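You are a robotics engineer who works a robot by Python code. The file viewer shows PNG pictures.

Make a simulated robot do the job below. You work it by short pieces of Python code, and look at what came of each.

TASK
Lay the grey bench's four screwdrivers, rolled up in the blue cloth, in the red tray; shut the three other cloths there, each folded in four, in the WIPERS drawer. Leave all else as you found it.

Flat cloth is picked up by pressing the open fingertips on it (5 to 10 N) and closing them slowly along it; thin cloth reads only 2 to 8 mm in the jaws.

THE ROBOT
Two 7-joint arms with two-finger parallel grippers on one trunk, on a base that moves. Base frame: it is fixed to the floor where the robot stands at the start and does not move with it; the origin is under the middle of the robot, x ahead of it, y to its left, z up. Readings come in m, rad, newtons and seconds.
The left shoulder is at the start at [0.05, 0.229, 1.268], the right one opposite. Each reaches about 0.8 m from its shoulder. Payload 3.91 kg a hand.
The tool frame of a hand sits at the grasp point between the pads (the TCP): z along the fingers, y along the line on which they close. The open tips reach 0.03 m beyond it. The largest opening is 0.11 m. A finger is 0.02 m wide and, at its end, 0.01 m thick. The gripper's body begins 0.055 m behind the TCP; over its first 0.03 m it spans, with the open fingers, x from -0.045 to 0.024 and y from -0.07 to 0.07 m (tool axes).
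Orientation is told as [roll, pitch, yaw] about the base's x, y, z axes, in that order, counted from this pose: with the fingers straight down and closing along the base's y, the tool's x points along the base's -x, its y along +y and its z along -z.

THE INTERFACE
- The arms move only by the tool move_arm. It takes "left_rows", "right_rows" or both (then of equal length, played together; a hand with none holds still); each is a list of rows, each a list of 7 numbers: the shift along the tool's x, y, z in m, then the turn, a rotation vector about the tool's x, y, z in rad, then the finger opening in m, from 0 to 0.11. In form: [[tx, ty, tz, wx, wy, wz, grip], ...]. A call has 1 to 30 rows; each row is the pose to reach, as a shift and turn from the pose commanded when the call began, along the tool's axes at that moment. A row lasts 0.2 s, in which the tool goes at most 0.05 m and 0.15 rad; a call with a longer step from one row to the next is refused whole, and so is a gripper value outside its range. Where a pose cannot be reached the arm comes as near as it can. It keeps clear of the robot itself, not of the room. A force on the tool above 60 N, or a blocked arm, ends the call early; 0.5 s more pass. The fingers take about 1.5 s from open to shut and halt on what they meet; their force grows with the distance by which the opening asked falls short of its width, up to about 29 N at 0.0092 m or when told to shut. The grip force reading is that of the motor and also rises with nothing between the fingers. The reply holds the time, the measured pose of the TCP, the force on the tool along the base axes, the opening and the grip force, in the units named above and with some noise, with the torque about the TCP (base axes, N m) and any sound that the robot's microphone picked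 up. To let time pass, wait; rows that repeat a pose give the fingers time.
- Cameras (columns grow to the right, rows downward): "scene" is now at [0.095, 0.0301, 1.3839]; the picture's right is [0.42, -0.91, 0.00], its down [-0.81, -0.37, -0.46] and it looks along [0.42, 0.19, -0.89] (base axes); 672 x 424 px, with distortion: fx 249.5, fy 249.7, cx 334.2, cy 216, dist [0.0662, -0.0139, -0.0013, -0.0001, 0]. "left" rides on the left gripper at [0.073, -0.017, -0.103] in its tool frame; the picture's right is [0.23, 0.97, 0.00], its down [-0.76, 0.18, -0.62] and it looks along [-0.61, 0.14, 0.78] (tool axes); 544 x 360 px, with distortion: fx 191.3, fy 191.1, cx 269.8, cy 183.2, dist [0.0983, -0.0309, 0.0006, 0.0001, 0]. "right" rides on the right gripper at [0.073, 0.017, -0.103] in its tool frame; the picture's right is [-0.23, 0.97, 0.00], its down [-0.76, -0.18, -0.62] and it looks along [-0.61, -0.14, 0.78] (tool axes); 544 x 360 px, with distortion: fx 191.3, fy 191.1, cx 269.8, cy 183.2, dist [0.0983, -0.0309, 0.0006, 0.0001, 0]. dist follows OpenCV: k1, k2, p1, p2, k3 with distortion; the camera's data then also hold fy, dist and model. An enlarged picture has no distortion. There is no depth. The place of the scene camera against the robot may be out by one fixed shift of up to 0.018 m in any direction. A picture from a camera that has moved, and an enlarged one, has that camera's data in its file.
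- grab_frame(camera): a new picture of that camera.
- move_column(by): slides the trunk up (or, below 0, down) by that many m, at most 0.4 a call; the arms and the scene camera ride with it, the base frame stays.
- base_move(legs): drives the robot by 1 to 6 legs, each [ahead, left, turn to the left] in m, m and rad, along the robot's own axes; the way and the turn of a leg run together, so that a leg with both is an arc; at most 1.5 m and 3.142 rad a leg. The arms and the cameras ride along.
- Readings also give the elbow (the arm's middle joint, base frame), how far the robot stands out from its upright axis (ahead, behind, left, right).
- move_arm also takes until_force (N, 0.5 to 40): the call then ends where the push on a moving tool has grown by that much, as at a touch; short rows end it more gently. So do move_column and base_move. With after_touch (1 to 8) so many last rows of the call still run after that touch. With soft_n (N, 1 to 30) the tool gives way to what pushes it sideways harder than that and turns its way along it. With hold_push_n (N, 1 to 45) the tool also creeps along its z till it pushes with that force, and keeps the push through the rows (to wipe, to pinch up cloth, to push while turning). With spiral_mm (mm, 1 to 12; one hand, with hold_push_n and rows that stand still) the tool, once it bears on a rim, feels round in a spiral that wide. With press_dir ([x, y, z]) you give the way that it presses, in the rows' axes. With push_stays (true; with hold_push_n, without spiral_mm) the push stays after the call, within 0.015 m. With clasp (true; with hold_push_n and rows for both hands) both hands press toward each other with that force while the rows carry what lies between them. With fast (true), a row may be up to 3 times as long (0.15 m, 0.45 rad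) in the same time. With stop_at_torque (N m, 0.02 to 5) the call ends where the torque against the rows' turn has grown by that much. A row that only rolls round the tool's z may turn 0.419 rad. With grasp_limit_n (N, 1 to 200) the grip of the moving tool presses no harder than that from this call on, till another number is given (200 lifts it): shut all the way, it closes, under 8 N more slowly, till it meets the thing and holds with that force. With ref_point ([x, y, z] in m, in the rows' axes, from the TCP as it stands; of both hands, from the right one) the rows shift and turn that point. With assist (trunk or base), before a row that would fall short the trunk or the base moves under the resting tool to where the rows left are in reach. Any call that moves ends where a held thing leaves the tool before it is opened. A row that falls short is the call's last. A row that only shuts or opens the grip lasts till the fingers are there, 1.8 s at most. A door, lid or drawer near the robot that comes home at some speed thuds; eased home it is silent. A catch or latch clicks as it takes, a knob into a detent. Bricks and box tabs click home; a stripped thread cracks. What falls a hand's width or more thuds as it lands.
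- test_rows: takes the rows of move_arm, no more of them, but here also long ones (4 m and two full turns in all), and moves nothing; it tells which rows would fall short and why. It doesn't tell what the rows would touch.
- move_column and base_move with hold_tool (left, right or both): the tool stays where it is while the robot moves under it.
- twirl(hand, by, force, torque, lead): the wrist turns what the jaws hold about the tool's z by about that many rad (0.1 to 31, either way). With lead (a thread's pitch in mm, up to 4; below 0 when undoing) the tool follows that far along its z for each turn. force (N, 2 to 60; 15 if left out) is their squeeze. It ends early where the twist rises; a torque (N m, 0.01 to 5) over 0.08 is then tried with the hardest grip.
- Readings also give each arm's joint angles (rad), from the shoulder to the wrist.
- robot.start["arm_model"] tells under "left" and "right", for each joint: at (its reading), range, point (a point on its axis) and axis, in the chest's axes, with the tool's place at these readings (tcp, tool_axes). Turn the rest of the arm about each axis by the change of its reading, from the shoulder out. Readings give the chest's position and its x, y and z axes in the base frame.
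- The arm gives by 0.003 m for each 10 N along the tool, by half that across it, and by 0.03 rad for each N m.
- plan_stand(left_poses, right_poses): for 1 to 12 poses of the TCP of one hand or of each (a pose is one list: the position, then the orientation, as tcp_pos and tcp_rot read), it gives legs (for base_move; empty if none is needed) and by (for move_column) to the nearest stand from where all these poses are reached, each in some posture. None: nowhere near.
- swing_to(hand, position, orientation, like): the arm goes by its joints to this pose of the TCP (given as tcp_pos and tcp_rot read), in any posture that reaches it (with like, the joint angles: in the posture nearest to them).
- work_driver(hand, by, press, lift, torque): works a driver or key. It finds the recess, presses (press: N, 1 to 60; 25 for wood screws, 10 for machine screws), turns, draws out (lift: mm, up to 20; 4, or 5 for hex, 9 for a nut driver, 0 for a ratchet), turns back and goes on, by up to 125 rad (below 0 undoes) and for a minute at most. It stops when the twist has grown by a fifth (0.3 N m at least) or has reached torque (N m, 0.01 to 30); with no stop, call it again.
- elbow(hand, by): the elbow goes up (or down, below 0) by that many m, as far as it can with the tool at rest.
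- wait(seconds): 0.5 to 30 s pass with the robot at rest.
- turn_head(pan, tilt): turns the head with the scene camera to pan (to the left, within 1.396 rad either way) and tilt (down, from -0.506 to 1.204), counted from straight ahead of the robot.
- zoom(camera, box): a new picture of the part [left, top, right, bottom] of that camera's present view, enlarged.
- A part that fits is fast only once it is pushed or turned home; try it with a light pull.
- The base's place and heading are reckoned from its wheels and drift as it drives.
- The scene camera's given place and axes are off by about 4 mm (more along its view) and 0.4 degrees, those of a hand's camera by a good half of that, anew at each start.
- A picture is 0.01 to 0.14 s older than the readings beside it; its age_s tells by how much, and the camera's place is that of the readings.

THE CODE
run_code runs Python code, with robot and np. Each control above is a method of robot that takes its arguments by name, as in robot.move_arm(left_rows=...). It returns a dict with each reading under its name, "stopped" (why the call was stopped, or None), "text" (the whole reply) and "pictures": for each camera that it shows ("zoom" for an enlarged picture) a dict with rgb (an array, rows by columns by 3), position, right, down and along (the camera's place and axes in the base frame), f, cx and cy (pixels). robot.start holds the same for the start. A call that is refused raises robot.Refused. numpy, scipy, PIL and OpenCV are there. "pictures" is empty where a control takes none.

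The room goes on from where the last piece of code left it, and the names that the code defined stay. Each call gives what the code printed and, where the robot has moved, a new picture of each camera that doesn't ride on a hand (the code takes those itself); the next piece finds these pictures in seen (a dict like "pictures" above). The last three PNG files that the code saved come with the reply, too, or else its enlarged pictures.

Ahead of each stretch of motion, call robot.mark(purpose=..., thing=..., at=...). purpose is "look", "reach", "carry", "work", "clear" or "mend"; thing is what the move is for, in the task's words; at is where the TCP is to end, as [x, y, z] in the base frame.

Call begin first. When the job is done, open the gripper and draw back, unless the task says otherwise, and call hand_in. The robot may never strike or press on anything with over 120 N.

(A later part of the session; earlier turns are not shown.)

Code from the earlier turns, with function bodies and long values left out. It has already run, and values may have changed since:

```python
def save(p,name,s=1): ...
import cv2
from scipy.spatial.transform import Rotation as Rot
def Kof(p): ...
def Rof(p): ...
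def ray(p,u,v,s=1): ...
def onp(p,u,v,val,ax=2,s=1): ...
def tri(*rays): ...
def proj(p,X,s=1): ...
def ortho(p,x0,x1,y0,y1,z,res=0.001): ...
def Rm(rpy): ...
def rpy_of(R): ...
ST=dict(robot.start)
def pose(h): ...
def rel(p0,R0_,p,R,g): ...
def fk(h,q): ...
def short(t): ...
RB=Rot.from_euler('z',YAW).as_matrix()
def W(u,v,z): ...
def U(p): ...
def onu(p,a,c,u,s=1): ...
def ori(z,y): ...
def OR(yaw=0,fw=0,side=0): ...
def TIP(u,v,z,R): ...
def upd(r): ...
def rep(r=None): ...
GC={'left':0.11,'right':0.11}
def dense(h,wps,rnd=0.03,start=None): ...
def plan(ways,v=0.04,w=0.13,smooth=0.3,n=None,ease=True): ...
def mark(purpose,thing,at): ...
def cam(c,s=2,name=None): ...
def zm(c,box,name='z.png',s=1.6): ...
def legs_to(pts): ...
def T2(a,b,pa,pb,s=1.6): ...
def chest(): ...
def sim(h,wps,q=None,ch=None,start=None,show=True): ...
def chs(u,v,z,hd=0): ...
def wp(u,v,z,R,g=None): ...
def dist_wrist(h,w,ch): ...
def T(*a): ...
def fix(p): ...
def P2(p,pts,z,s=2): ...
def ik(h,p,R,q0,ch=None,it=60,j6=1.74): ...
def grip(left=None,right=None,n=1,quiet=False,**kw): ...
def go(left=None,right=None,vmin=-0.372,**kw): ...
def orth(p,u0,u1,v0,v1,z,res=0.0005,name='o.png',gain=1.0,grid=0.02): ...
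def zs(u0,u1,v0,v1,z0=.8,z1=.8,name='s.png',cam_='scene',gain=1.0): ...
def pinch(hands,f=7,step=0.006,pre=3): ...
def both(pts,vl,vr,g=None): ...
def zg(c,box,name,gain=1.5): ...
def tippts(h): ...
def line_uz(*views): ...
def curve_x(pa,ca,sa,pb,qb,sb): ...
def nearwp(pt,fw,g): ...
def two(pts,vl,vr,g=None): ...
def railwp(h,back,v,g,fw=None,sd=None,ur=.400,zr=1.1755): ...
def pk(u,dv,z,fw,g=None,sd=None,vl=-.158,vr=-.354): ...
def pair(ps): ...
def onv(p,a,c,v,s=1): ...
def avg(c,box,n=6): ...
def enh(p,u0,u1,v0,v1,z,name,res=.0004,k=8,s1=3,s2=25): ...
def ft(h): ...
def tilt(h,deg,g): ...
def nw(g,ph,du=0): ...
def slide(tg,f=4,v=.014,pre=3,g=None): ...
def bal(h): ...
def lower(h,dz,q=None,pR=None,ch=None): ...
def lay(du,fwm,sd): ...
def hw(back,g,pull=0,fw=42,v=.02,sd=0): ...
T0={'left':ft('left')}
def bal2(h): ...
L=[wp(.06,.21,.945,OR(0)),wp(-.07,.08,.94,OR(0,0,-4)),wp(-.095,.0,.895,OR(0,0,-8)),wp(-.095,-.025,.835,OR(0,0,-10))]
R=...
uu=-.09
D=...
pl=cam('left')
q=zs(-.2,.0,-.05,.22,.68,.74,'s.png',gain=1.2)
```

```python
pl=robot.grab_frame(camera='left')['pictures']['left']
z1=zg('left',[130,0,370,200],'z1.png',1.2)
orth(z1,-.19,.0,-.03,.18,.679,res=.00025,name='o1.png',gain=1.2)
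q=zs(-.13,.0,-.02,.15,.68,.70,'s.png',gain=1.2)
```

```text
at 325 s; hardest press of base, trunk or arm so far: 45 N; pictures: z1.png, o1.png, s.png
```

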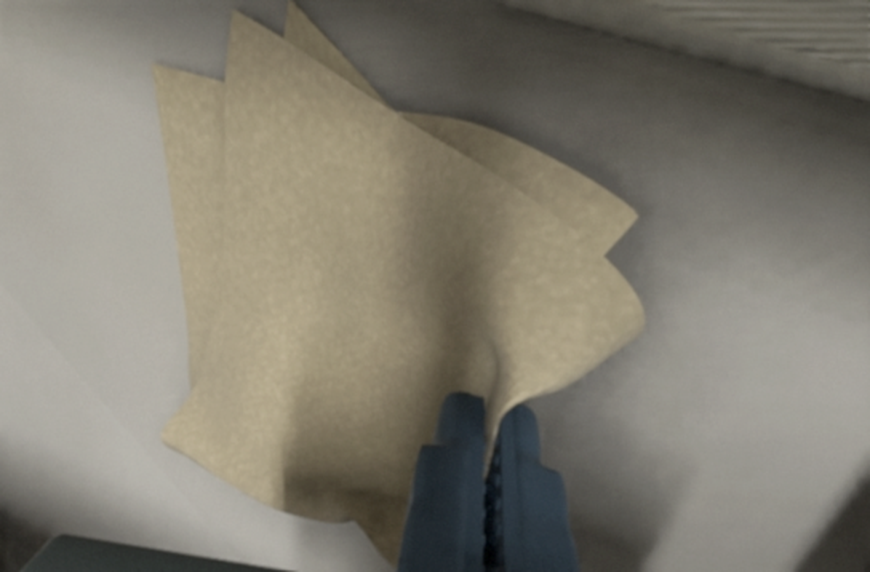

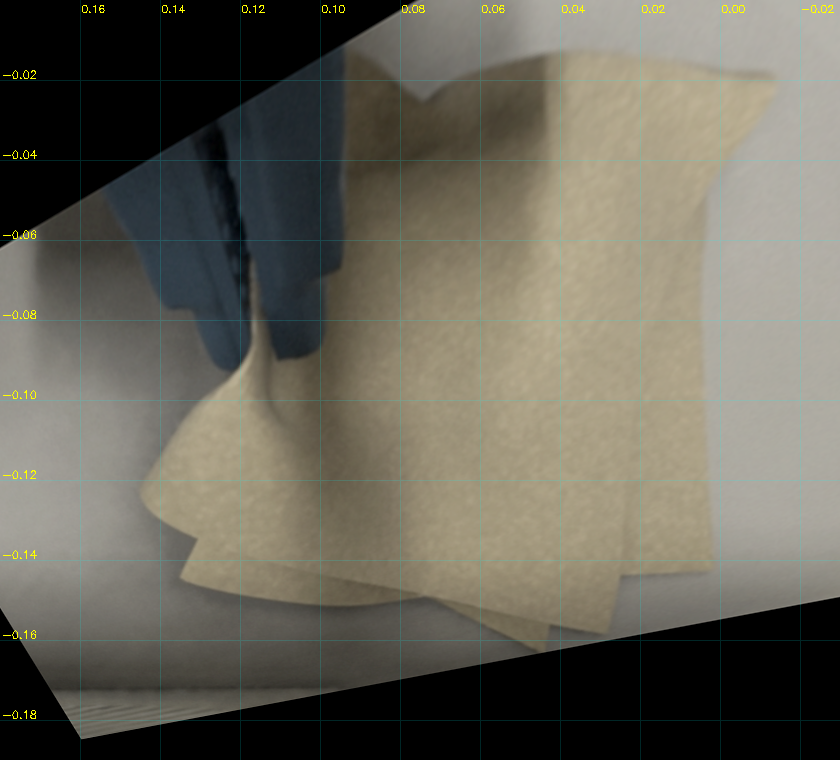

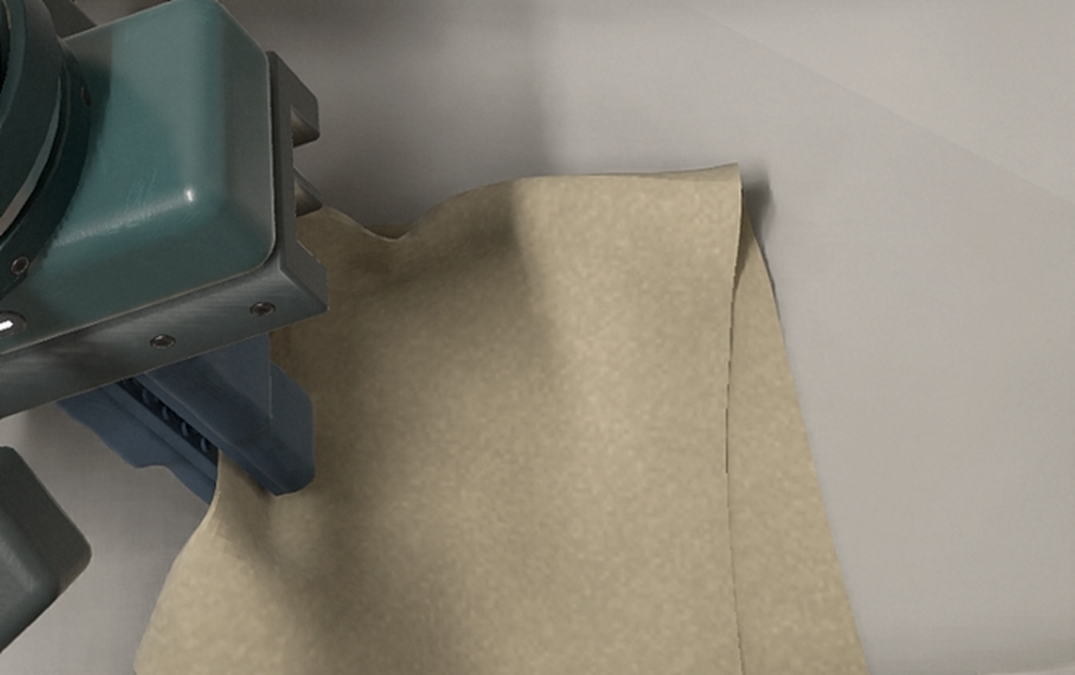

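```python
D=[wp(uu,.121,.695,OR(0,0,-22),.016),wp(uu,.131,.708,OR(0,0,-18),.034),wp(uu,.142,.735,OR(0,0,-10),.04),wp(uu-.005,.15,.82,OR(0,0,-3),.04)]
mark('clear','yellow cloth',D[-1][0])
go(left=D,v=[.002,.008,.015,.035],smooth=.2)
pl=cam('left');q=zs(-.2,.0,-.05,.22,.68,.74,'s.png',gain=1.2)
z1=zg('left',[120,60,340,200],None or 'z1.png',1.2)
```

```text
stopped: None ["left joints allow a turn about the tool's z of: [4.363, -1.745]", 'hardest press of base, trunk or arm so far: 45 N', 'stops so far: 1']
left tip [-0.0957  0.1507  0.8203] z [-0.   -0.06 -1.  ] y [-0.    1.   -0.06] w 0.0398 gf 0.0 F [-0.3 -0.9  0.6] 
    elbow [-0.174  0.454  1.033] q [1.251, 0.476, -1.468, 1.876, 1.3, -1.555, 1.374]
right tip [ 0.1001 -0.0396  0.8702] z [ 0.  0. -1.] y [-0.  1.  0.] w 0.0554 gf 0.0 F [0.  0.2 0.2] 
    elbow [-0.144 -0.215  1.074] q [1.398, 0.34, -1.339, 1.044, 1.342, -1.639, 0.682]
t 327.6 chest [-0.4918  0.0974  1.1207] base [-0.0776, 0.2217, 0.082]
at 328 s; hardest press of base, trunk or arm so far: 45 N; pictures: scene, left.png, s.png, z1.png
```

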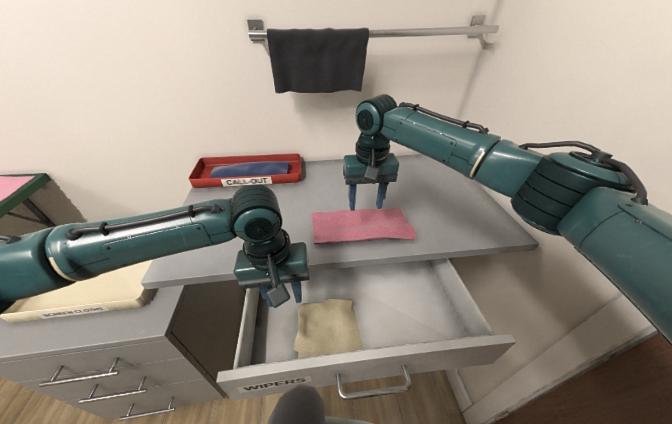

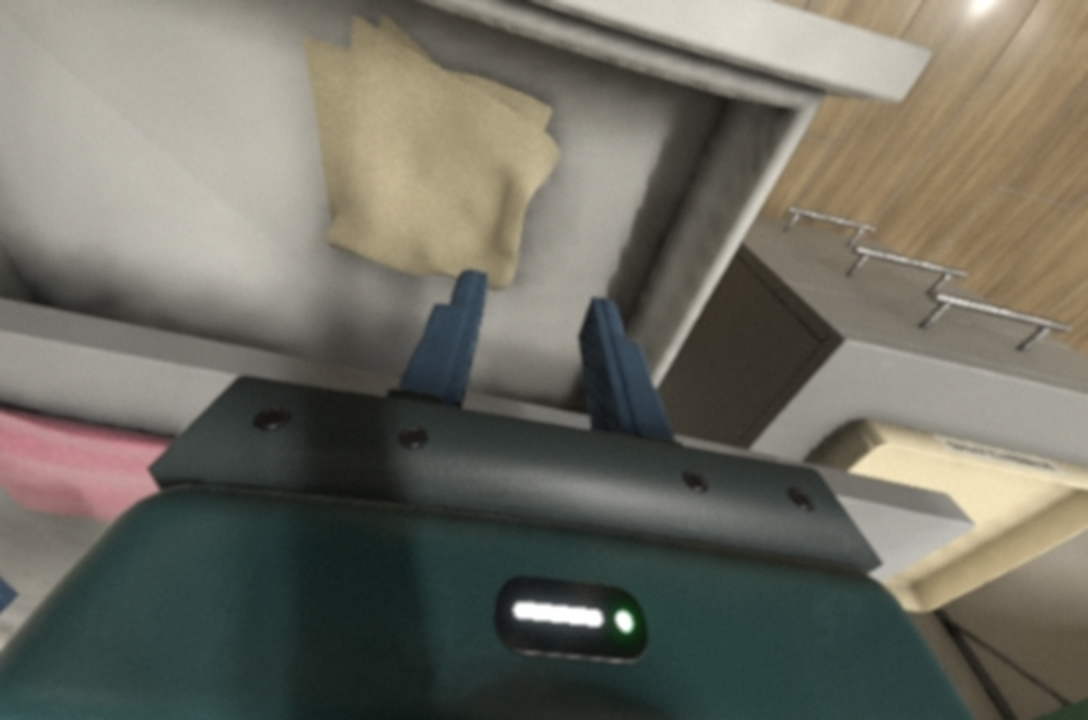

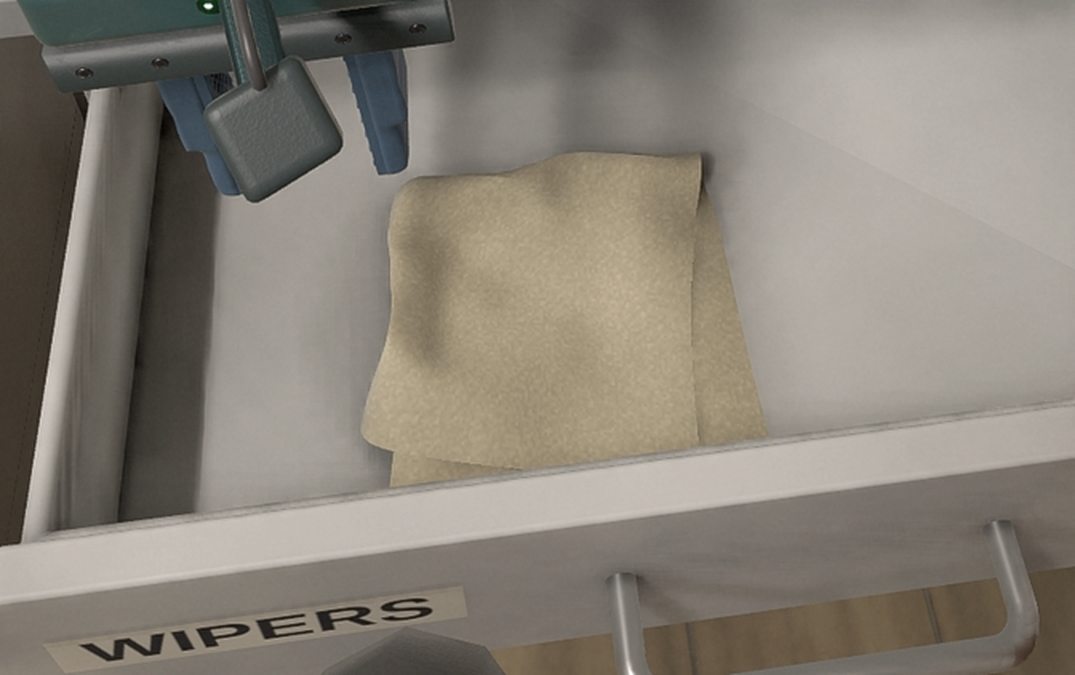

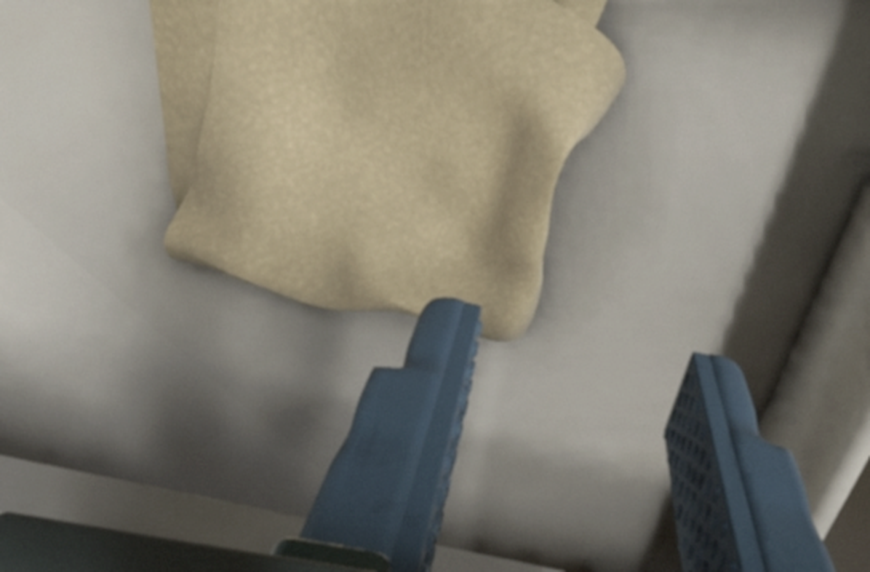

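```python
z1=zg('left',[135,0,300,160],'z1.png',1.2)
im=orth(z1,-.19,.0,-.03,.18,.681,res=.00025,name='o1.png',gain=1.2)
m=(im[...,0].astype(int)-im[...,2])>22
m=cv2.morphologyEx(m.astype('u1'),cv2.MORPH_OPEN,np.ones((5,5)))
print('area',m.sum()*.00025**2,m.sum()*.00025**2/.257**2)
pr=robot.grab_frame(camera='right')['pictures']['right']
print(P2(pr,[(256,181),(392,377),(783,311),(855,41),(300,268),(803,205),(540,357),(560,122)],.80))
print('free',*[x.round(3) for x in ft('right')])
```

```text
area 0.0167084375 0.25297033263183394
[[ 0.0468 -0.1636  0.8   ]
 [ 0.172  -0.159   0.8   ]
 [ 0.177   0.0907  0.8   ]
 [ 0.0558  0.0965  0.8   ]
 [ 0.0892 -0.1707  0.8   ]
 [ 0.1158  0.0899  0.8   ]
 [ 0.1778 -0.0566  0.8   ]
 [ 0.0536 -0.0191  0.8   ]]
free [0.016 0.199 0.2  ] [-0.031 -0.008  0.02 ]
at 328 s; hardest press of base, trunk or arm so far: 45 N; pictures: z1.png, o1.png
```

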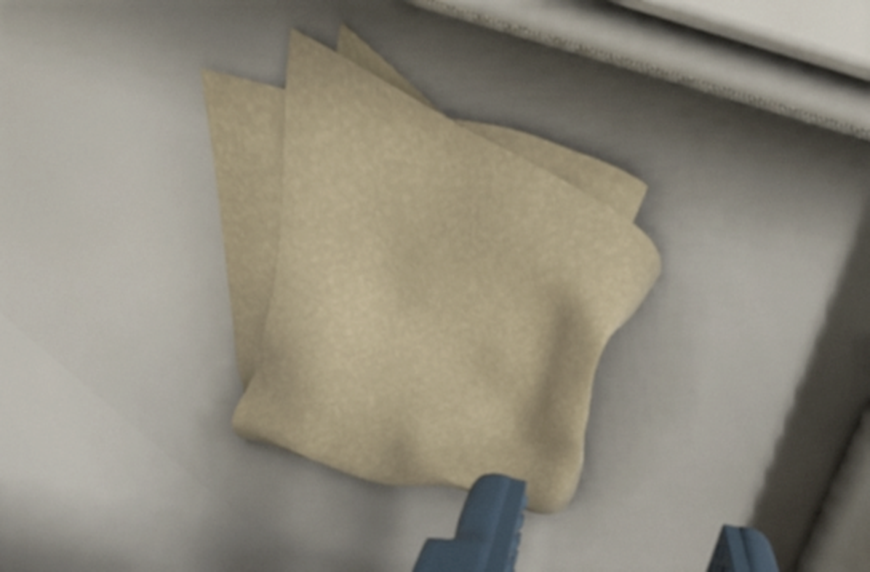

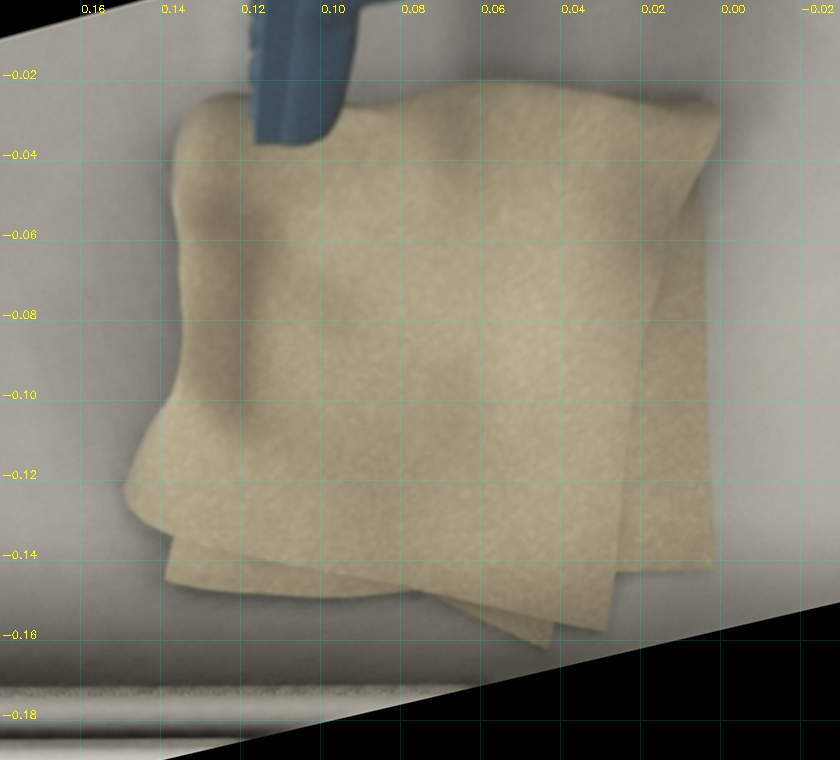

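```python
T0['right']=ft('right')
L=[wp(-.09,.10,.76,OR(0),.045),wp(-.088,.085,.705,OR(0),.045),wp(-.088,.085,.686,OR(0),.045)]
R=[wp(.115,-.037,.835,OR(0),.06),wp(.121,-.036,.815,OR(0),.06),wp(.121,-.036,.8025,OR(0),.06)]
mark('reach','pink cloth',R[-1][0])
go(left=L,right=R,v=[.03,.025,.01],quiet=True)
upd(robot.move_arm(left_rows=[[0]*6+[.045]]*4,right_rows=[[0]*6+[.06]]*4,hold_push_n=5));rep()
print(*[x.round(3) for x in ft('right')],'load to the left %.4f'%bal2('right'))
q=zs(-.2,.0,-.05,.24,.68,.74,'s.png',gain=1.2)
```

```text
left tip [-0.0875  0.085   0.6772] z [ 0.    0.01 -1.  ] y [0.   1.   0.01] w 0.0446 gf 0.1 F [-0.2 -1.3  0.3] 
    elbow [-0.175  0.362  0.969] q [1.059, 0.169, -1.644, 1.431, 1.08, -1.365, 1.321]
right tip [ 0.1212 -0.0364  0.799 ] z [-0. -0. -1.] y [ 0.  1. -0.] w 0.0585 gf 0.1 F [-0.7 -0.   5.3] 
    elbow [-0.142 -0.177  1.046] q [1.309, 0.22, -1.356, 0.785, 1.279, -1.499, 0.562]
t 330.8 chest [-0.4921  0.097   1.1217] base [-0.0776, 0.2217, 0.082]
[-0.706 -0.045  5.3  ] [-0.147  0.042 -0.01 ] load to the left -0.0214
at 331 s; hardest press of base, trunk or arm so far: 45 N; pictures: scene, s.png
```

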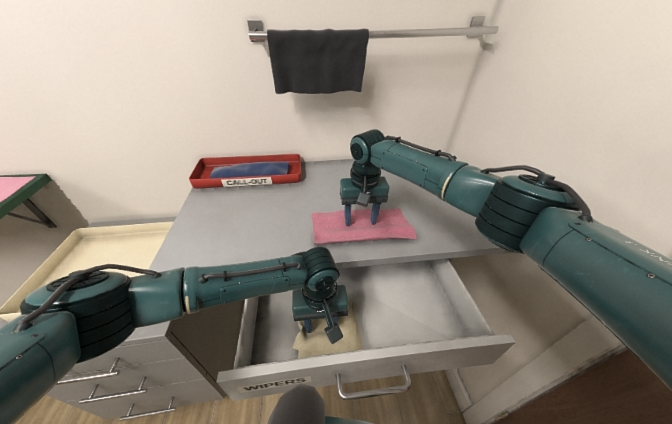

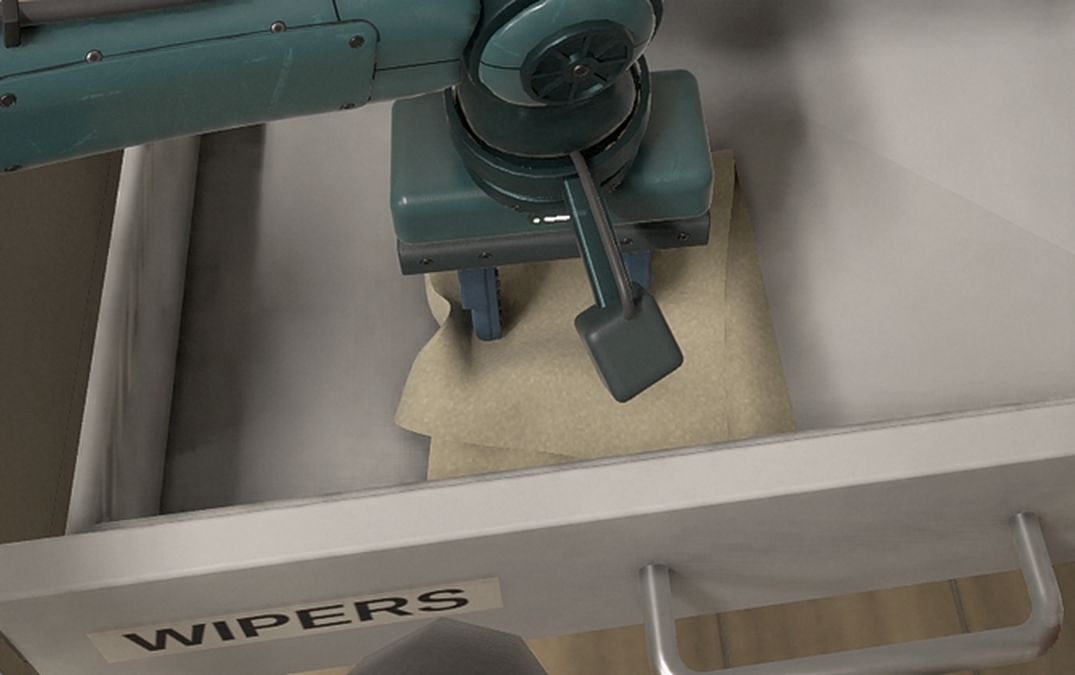

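```python
def tiltu(h,deg,g):
    p,R=pose(h);w=R.T@(RB@np.array([1.,0,0]))*np.radians(deg);Rr=Rot.from_rotvec(w).as_matrix();t=np.array([0,0,.03])
    return list(t-Rr@t)+list(w)+[g]
p,R=pose('left');D=R.T@(RB@np.array([.008,.065,0]))
ks=[0,0,0,0,.1,.3,.55,.8,.95,1]
Lr=[[*(D*k),0,0,0,.045] for k in ks]
r0=tiltu('right',-.15,.06);Rr_=[r0[:6]+[g] for g in(.06,.06,.06,.06,.054,.047,.04,.033,.027,.022)]
mark('carry','yellow cloth',p+RB@np.array([.008,.065,0]))
upd(robot.move_arm(left_rows=Lr,right_rows=Rr_,hold_push_n=6.5));GC['right']=.022;rep()
print(*[x.round(3) for x in ft('right')],'load to the left %.4f'%bal2('right'))
pr=cam('right');q=zs(-.2,.0,-.05,.24,.68,.74,'s.png',gain=1.2);q=zs(0,.22,-.2,.12,.8,.83,'s2.png',gain=1.2)
```

```text
left tip [-0.0793  0.1474  0.6755] z [ 0. -0. -1.] y [0.01 1.   0.  ] w 0.0448 gf 0.1 F [ 0.1 -2.8  7.1] 
    elbow [-0.186  0.418  0.974] q [1.054, 0.354, -1.627, 1.546, 1.077, -1.335, 1.251]
right tip [ 0.1215 -0.0357  0.799 ] z [ 0. -0. -1.] y [ 0.  1. -0.] w 0.0221 gf 1.7 F [0.1 0.3 6.9] 
    elbow [-0.142 -0.177  1.046] q [1.307, 0.22, -1.356, 0.791, 1.274, -1.496, 0.564]
t 333.3 chest [-0.4926  0.0974  1.1218] base [-0.0776, 0.2217, 0.082]
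[0.123 0.291 6.9  ] [-0.057  0.035  0.02 ] load to the left -0.0044
at 333 s; hardest press of base, trunk or arm so far: 45 N; pictures: scene, right.png, s.png, s2.png
```

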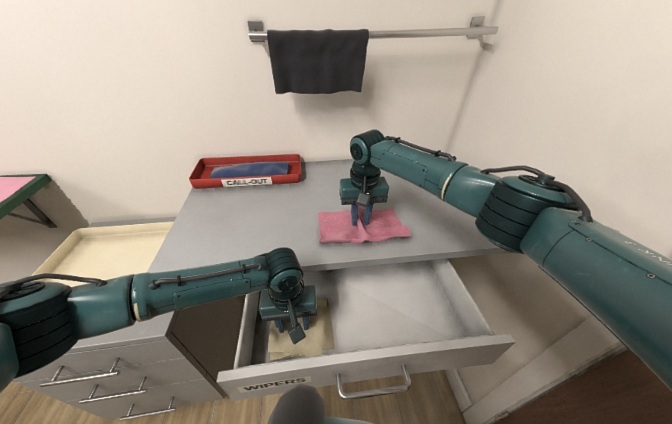

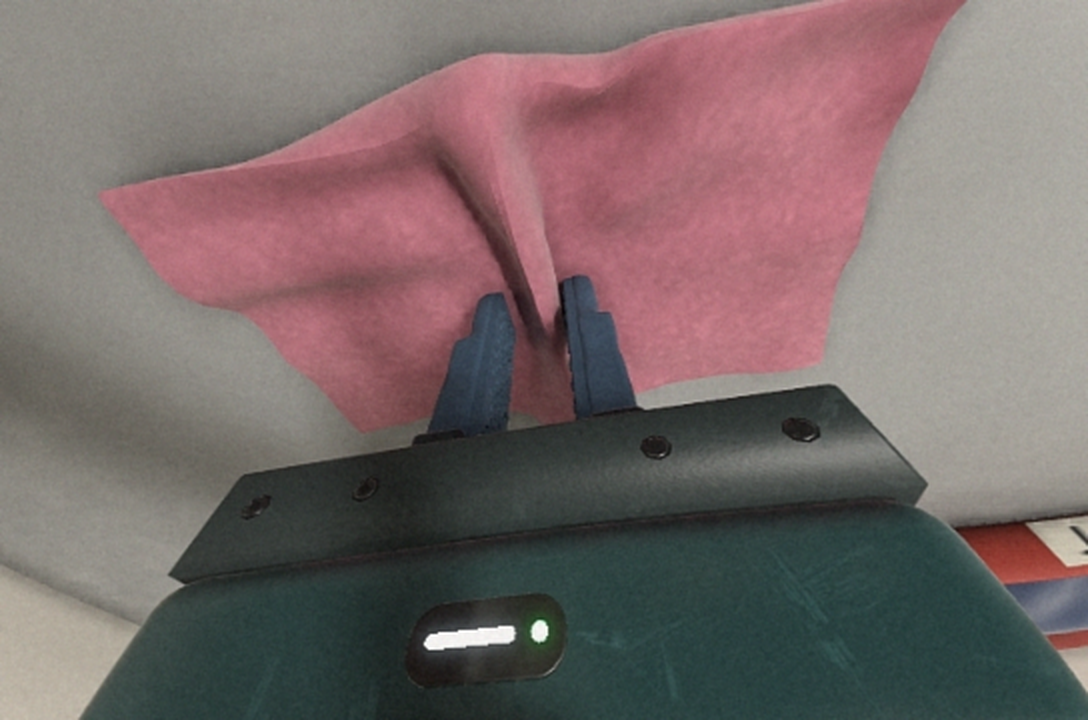

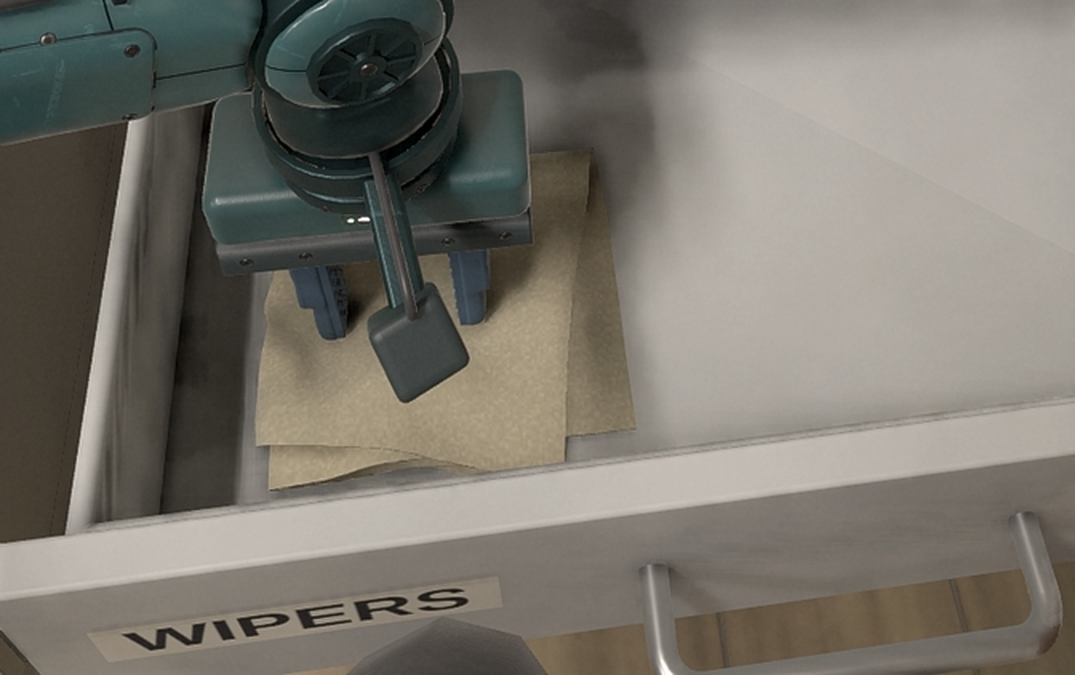

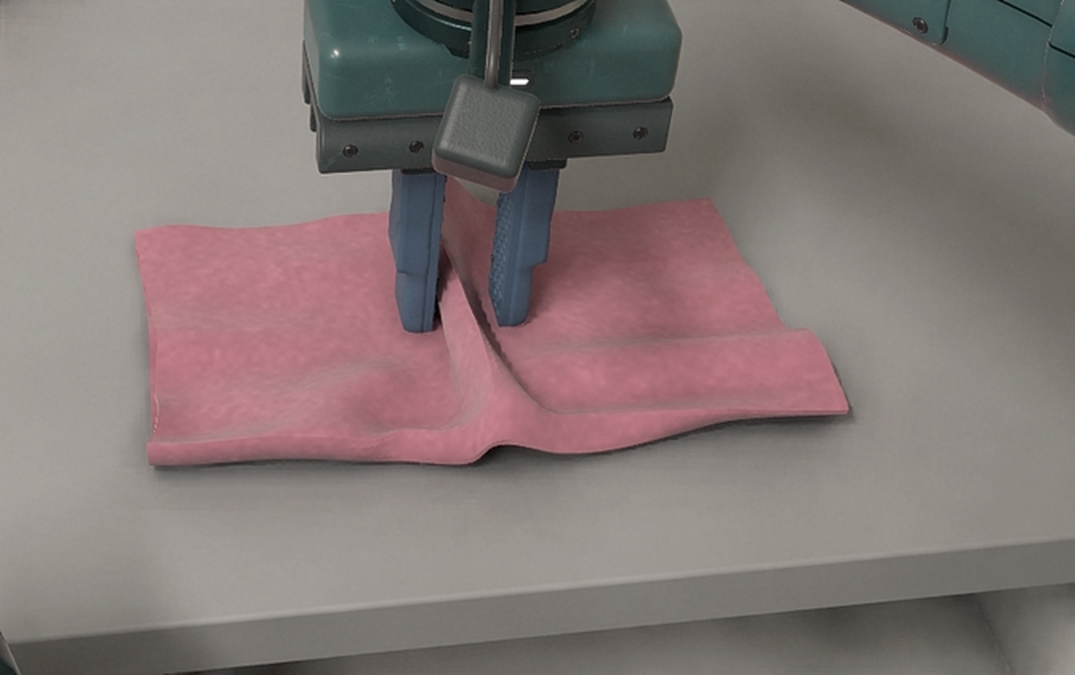

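```python
mark('work','pink cloth',W(.115,-.04,.96))
upd(robot.move_arm(right_rows=[[0]*6+[g] for g in(.015,.008,.003,0,0)],hold_push_n=7.5,grasp_limit_n=200));GC['right']=0
print(ST['right_grip_width'],ST['right_grip_force']);assert ST['right_grip_width']>.001
L=[wp(-.08,.15,.76,OR(0),.045),wp(-.06,.19,.88,OR(-10),.045)]
R=[wp(.121,-.036,.85,OR(0)),wp(.112,-.04,.94,OR(0))]
go(left=L,right=R,v=[.025,.03])
pr=cam('right');q=zs(0,.22,-.18,.10,.8,.96,'s.png',gain=1.2);q=zs(-.2,.0,-.05,.24,.68,.74,'s2.png',gain=1.2)
```

```text
0.0023 29.2
stopped: None ["left joints allow a turn about the tool's z of: [4.014, -1.92]", "right joints allow a turn about the tool's z of: [2.443, -3.491]", 'hardest press of base, trunk or arm so far: 45 N', 'stops so far: 1']
left tip [-0.0601  0.1919  0.8766] z [-0. -0. -1.] y [ 0.17  0.99 -0.  ] w 0.0446 gf 0.1 F [-0.1 -0.9 -0.2] 
    elbow [-0.173  0.47   1.069] q [1.365, 0.534, -1.4, 1.813, 1.415, -1.674, 1.082]
right tip [ 0.1125 -0.0402  0.9357] z [-0.01 -0.   -1.  ] y [ 0.01  1.   -0.  ] w 0.0023 gf 29.0 F [0.  0.5 0. ] 
    elbow [-0.137 -0.198  1.104] q [1.489, 0.284, -1.251, 0.941, 1.332, -1.766, 0.639]
t 337.0 chest [-0.4915  0.097   1.1222] base [-0.0776, 0.2217, 0.082]
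at 338 s; hardest press of base, trunk or arm so far: 45 N; pictures: scene, right.png, s.png, s2.png
```

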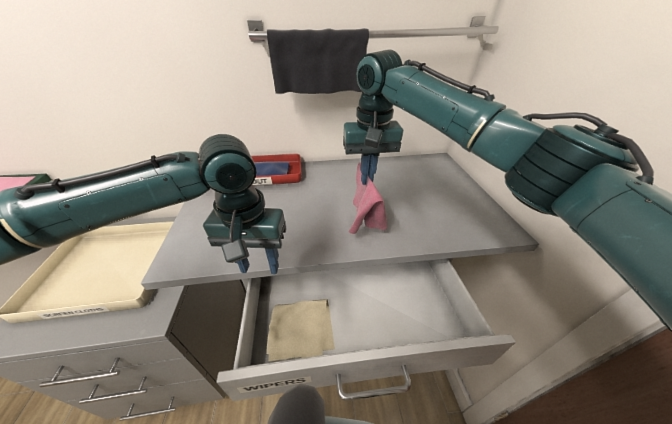

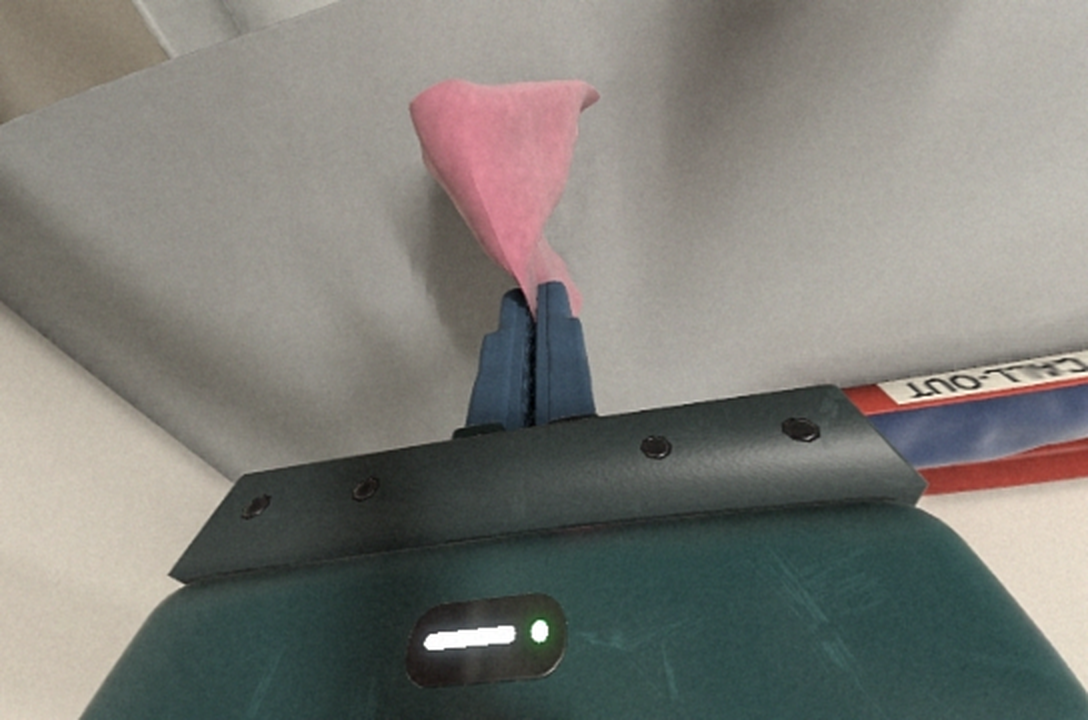

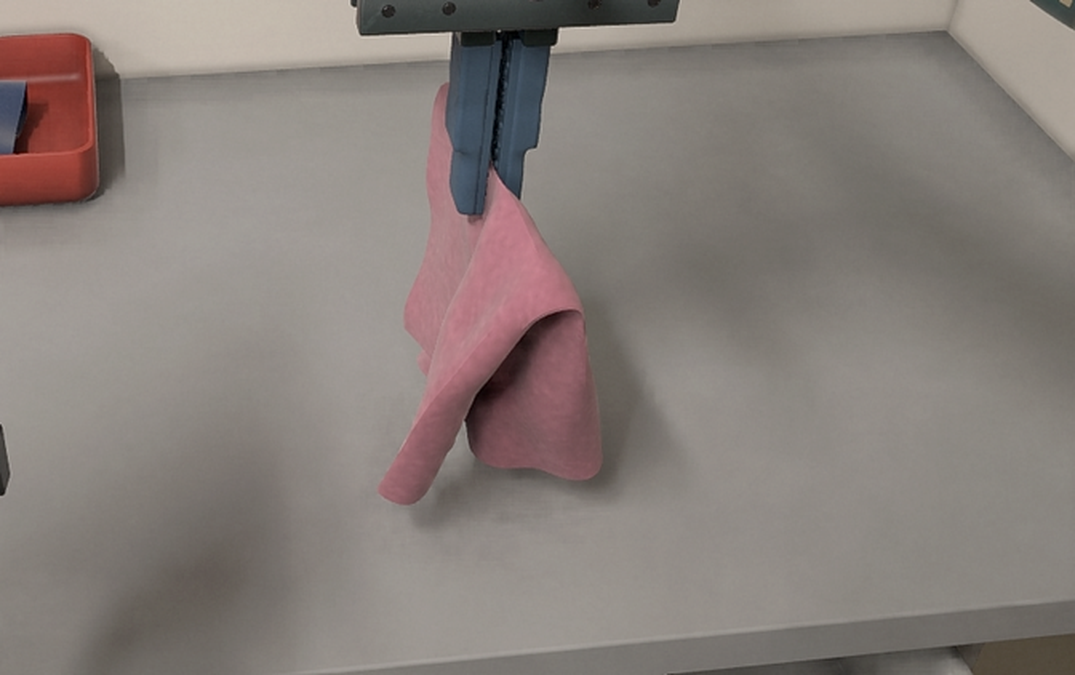

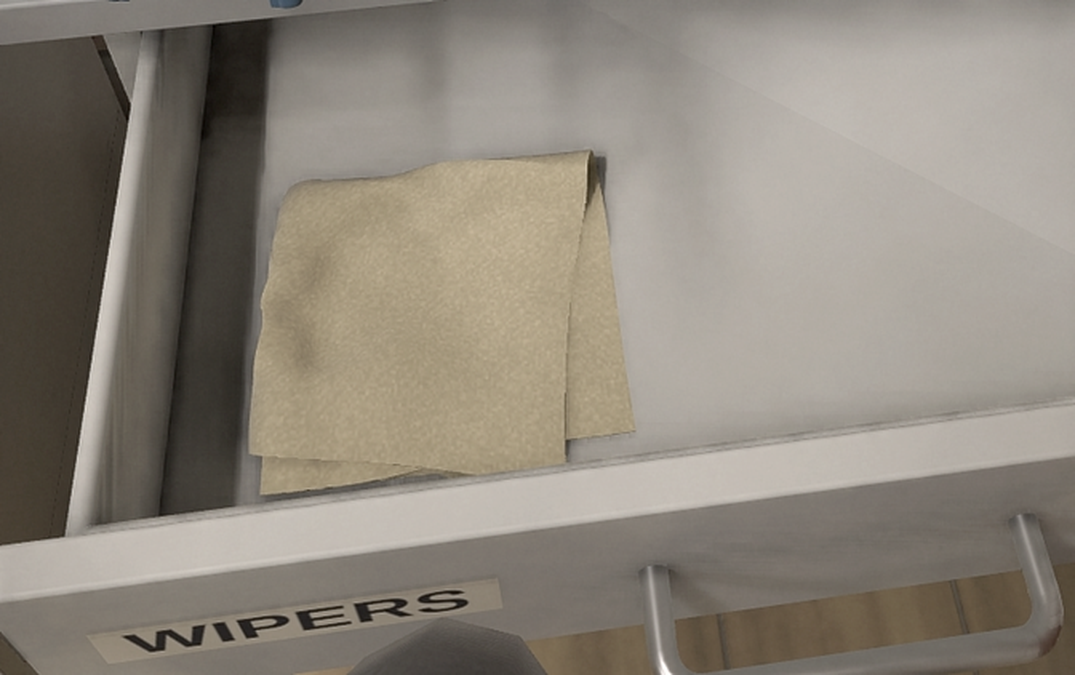

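```python
pl=cam('left')
uv=proj(pl,[W(.112,-.04,.94),W(.06,-.04,.81),W(.17,-.04,.81)]);print(uv)
pr=robot.grab_frame(camera='right')['pictures']['right']
q=zs(0,.22,-.18,.10,.8,.96,None)
print(T((pr,598,95,2),(q,380,492,1.6)),T((pr,412,105,2),(q,582,312,1.6)),T((pr,423,160,2),(q,600,472,1.6)))
z2=zg('right',[190,30,320,170],'z2.png',1.0)
```

```text
[[ 18.6694 325.6672]
 [ 89.0013 195.6919]
 [122.6602 244.3125]]
(array([0.0644, 0.0025, 0.8267]), [0.0001, 0.0001]) (array([ 0.0441, -0.0623,  0.931 ]), [0.0015, 0.0015]) (array([ 0.071 , -0.0952,  0.8218]), [0.0019, 0.0019])
at 338 s; hardest press of base, trunk or arm so far: 45 N; pictures: left.png, z2.png
```

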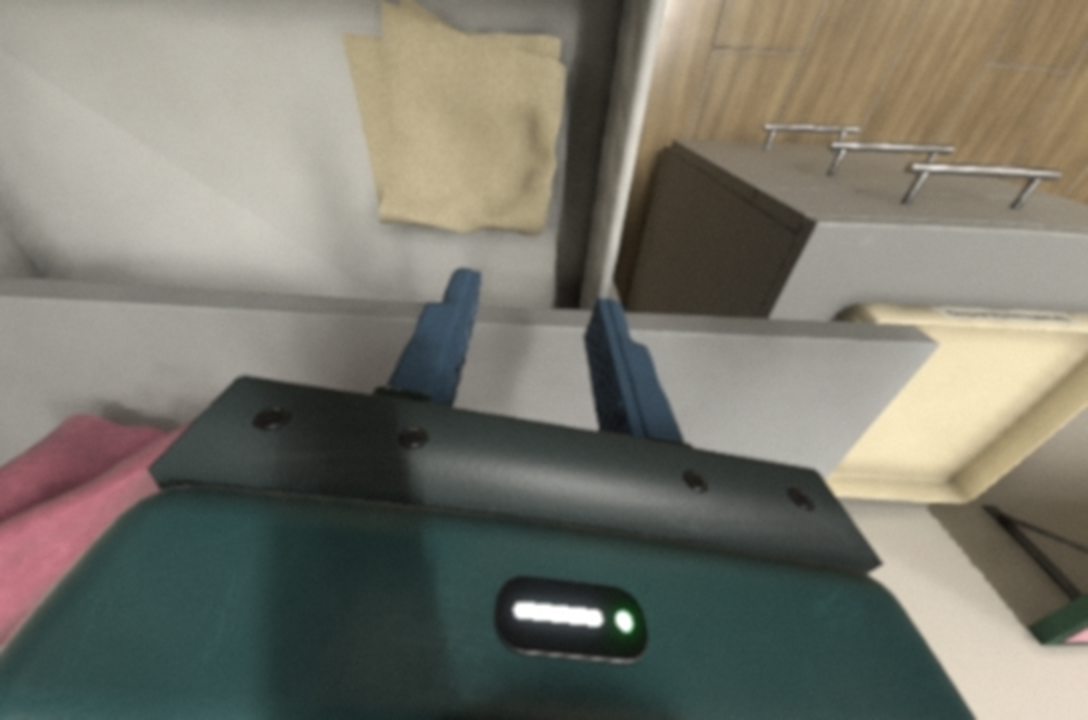

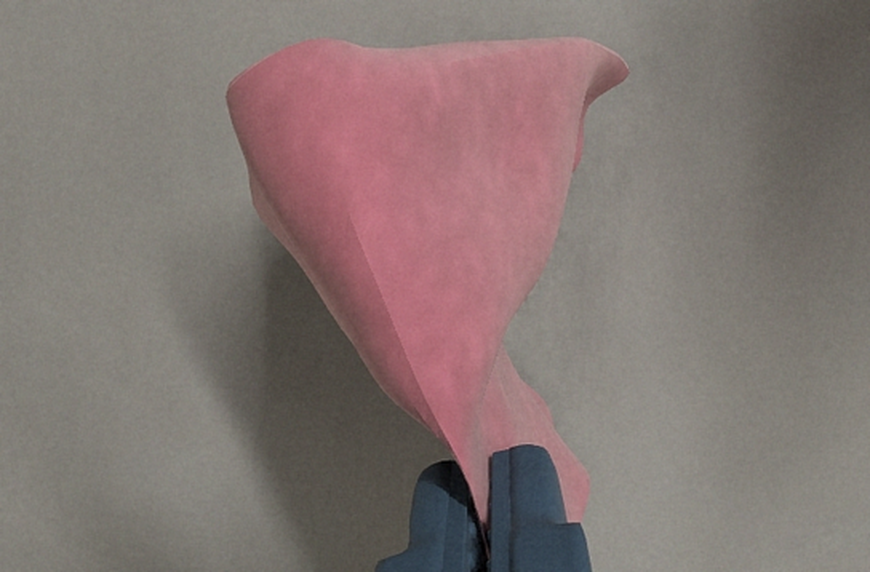

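```python
uu=-.082
def layR(v0,uu=uu):
    C=[wp(.04,-.02,.945,OR(0,0,4)),wp(uu+.01,v0+.01,.925,OR(0,-2,14)),wp(uu,v0+.03,.84,OR(0,-5,30))]
    D=[wp(uu,v0+.008,.803,OR(0,-6,32)),wp(uu,v0-.018,.781,OR(0,-5,32)),wp(uu,v0-.045,.757,OR(0,-3,30)),wp(uu,v0-.083,.721,OR(0,0,26)),wp(uu,v0-.11,.696,OR(0,0,23)),wp(uu,v0-.122,.686,OR(0,0,23))]
    return C,D
for v0 in(.02,.04):
    C,D=layR(v0);print(v0);qq,_=sim('right',C)
    sim('right',D+[wp(uu,v0-.135,.702,OR(0,0,18))],q=qq,start=C[-1][:2])
    for dz in(-.06,-.1):
        q2,el=lower('right',dz,qq,C[-1][:2]);print(dz,el.round(3),q2.round(2),'->',round(sim('right',D+[wp(uu,v0-.135,.702,OR(0,0,18))],q=q2,start=C[-1][:2],show=False)[1],3))
```

```text
0.02
right err 0.0002 (max 0.0002) elbow [-0.155 -0.255  1.1  ] minv -0.255 q [ 1.47  0.48 -1.28  1.41  1.49 -1.74  0.92]
right err 0.0000 (max 0.0000) elbow [-0.179 -0.291  1.065] minv -0.291 q [ 1.33  0.61 -1.22  1.89  1.55 -1.61  1.25]
right err 0.0000 (max 0.0000) elbow [-0.22  -0.316  1.003] minv -0.316 q [ 1.04  0.7  -1.21  1.88  1.51 -1.26  1.08]
right err 0.0001 (max 0.0001) elbow [-0.241 -0.331  0.991] minv -0.331 q [ 0.95  0.76 -1.22  1.84  1.53 -1.18  0.95]
right err 0.0000 (max 0.0000) elbow [-0.257 -0.345  0.989] minv -0.345 q [ 0.9   0.83 -1.22  1.82  1.53 -1.14  0.86]
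right err 0.0000 (max 0.0000) elbow [-0.271 -0.356  0.989] minv -0.356 q [ 0.87  0.88 -1.23  1.82  1.5  -1.1   0.79]
right err 0.0001 (max 0.0001) elbow [-0.287 -0.367  0.989] minv -0.367 q [ 0.82  0.93 -1.26  1.79  1.42 -1.04  0.73]
right err 0.0000 (max 0.0000) elbow [-0.293 -0.37   0.988] minv -0.370 q [ 0.8   0.95 -1.28  1.74  1.39 -1.03  0.68]
right err 0.0000 (max 0.0000) elbow [-0.297 -0.373  0.988] minv -0.373 q [ 0.78  0.96 -1.28  1.71  1.41 -1.    0.63]
right err 0.0000 (max 0.0000) elbow [-0.295 -0.377  0.998] minv -0.377 q [ 0.83  0.98 -1.3   1.77  1.35 -1.09  0.71]
-0.06 [-0.24  -0.288  0.943] [ 0.79  0.59 -0.88  1.88  1.35 -1.5   1.05] -> -0.361
-0.1 [-0.257 -0.254  0.903] [ 0.64  0.45 -0.66  1.88  1.21 -1.69  0.99] -> -0.336
0.04
right err 0.0002 (max 0.0002) elbow [-0.155 -0.255  1.1  ] minv -0.255 q [ 1.47  0.48 -1.28  1.41  1.49 -1.74  0.92]
right err 0.0000 (max 0.0000) elbow [-0.17  -0.275  1.064] minv -0.275 q [ 1.33  0.55 -1.23  1.86  1.54 -1.61  1.29]
right err 0.0000 (max 0.0000) elbow [-0.21  -0.302  0.999] minv -0.302 q [ 1.05  0.65 -1.22  1.86  1.48 -1.26  1.12]
right err 0.0001 (max 0.0001) elbow [-0.231 -0.317  0.986] minv -0.317 q [ 0.96  0.71 -1.23  1.82  1.5  -1.18  1.  ]
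right err 0.0000 (max 0.0000) elbow [-0.248 -0.333  0.984] minv -0.333 q [ 0.91  0.77 -1.23  1.82  1.5  -1.14  0.91]
right err 0.0000 (max 0.0000) elbow [-0.262 -0.345  0.984] minv -0.345 q [ 0.88  0.83 -1.25  1.81  1.46 -1.1   0.85]
right err 0.0001 (max 0.0001) elbow [-0.278 -0.358  0.984] minv -0.358 q [ 0.83  0.88 -1.28  1.8   1.38 -1.04  0.78]
right err 0.0000 (max 0.0000) elbow [-0.284 -0.362  0.983] minv -0.362 q [ 0.81  0.9  -1.3   1.75  1.36 -1.03  0.73]
right err 0.0000 (max 0.0000) elbow [-0.289 -0.365  0.982] minv -0.365 q [ 0.79  0.92 -1.3   1.72  1.37 -1.01  0.69]
right err 0.0000 (max 0.0000) elbow [-0.286 -0.368  0.993] minv -0.368 q [ 0.84  0.94 -1.31  1.77  1.31 -1.1   0.77]
-0.06 [-0.233 -0.272  0.938] [ 0.8   0.53 -0.89  1.86  1.31 -1.51  1.08] -> -0.352
-0.1 [-0.251 -0.237  0.899] [ 0.65  0.39 -0.68  1.86  1.17 -1.69  1.01] -> -0.326
at 338 s; hardest press of base, trunk or arm so far: 45 N; pictures: none, as the robot has not moved
```

```python
C,D=layR(.022)
mark('carry','pink cloth',D[-1][0])
go(right=C,v=[.035,.04,.03],quiet=True)
upd(robot.elbow(hand='right',by=-.075));rep()
pr=cam('right');pl=cam('left');q=zs(-.19,.0,-.10,.20,.67,.86,'s.png',gain=1.2)
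```

```text
left tip [-0.0602  0.1919  0.8764] z [-0. -0. -1.] y [ 0.17  0.99 -0.  ] w 0.0446 gf 0.0 F [-0.2 -1.2  0. ] 
    elbow [-0.173  0.469  1.068] q [1.365, 0.534, -1.4, 1.813, 1.419, -1.676, 1.082]
right tip [-0.0829  0.0509  0.8397] z [-0.07  0.5  -0.86] y [0.04 0.87 0.5 ] w 0.0023 gf 29.0 F [0.  0.4 0.1] 
    elbow [-0.25  -0.27   0.918] q [0.698, 0.511, -0.75, 1.883, 1.271, -1.606, 1.018]
t 341.8 chest [-0.4917  0.0972  1.1208] base [-0.0776, 0.2217, 0.082]
at 342 s; hardest press of base, trunk or arm so far: 45 N; pictures: scene, right.png, left.png, s.png
```

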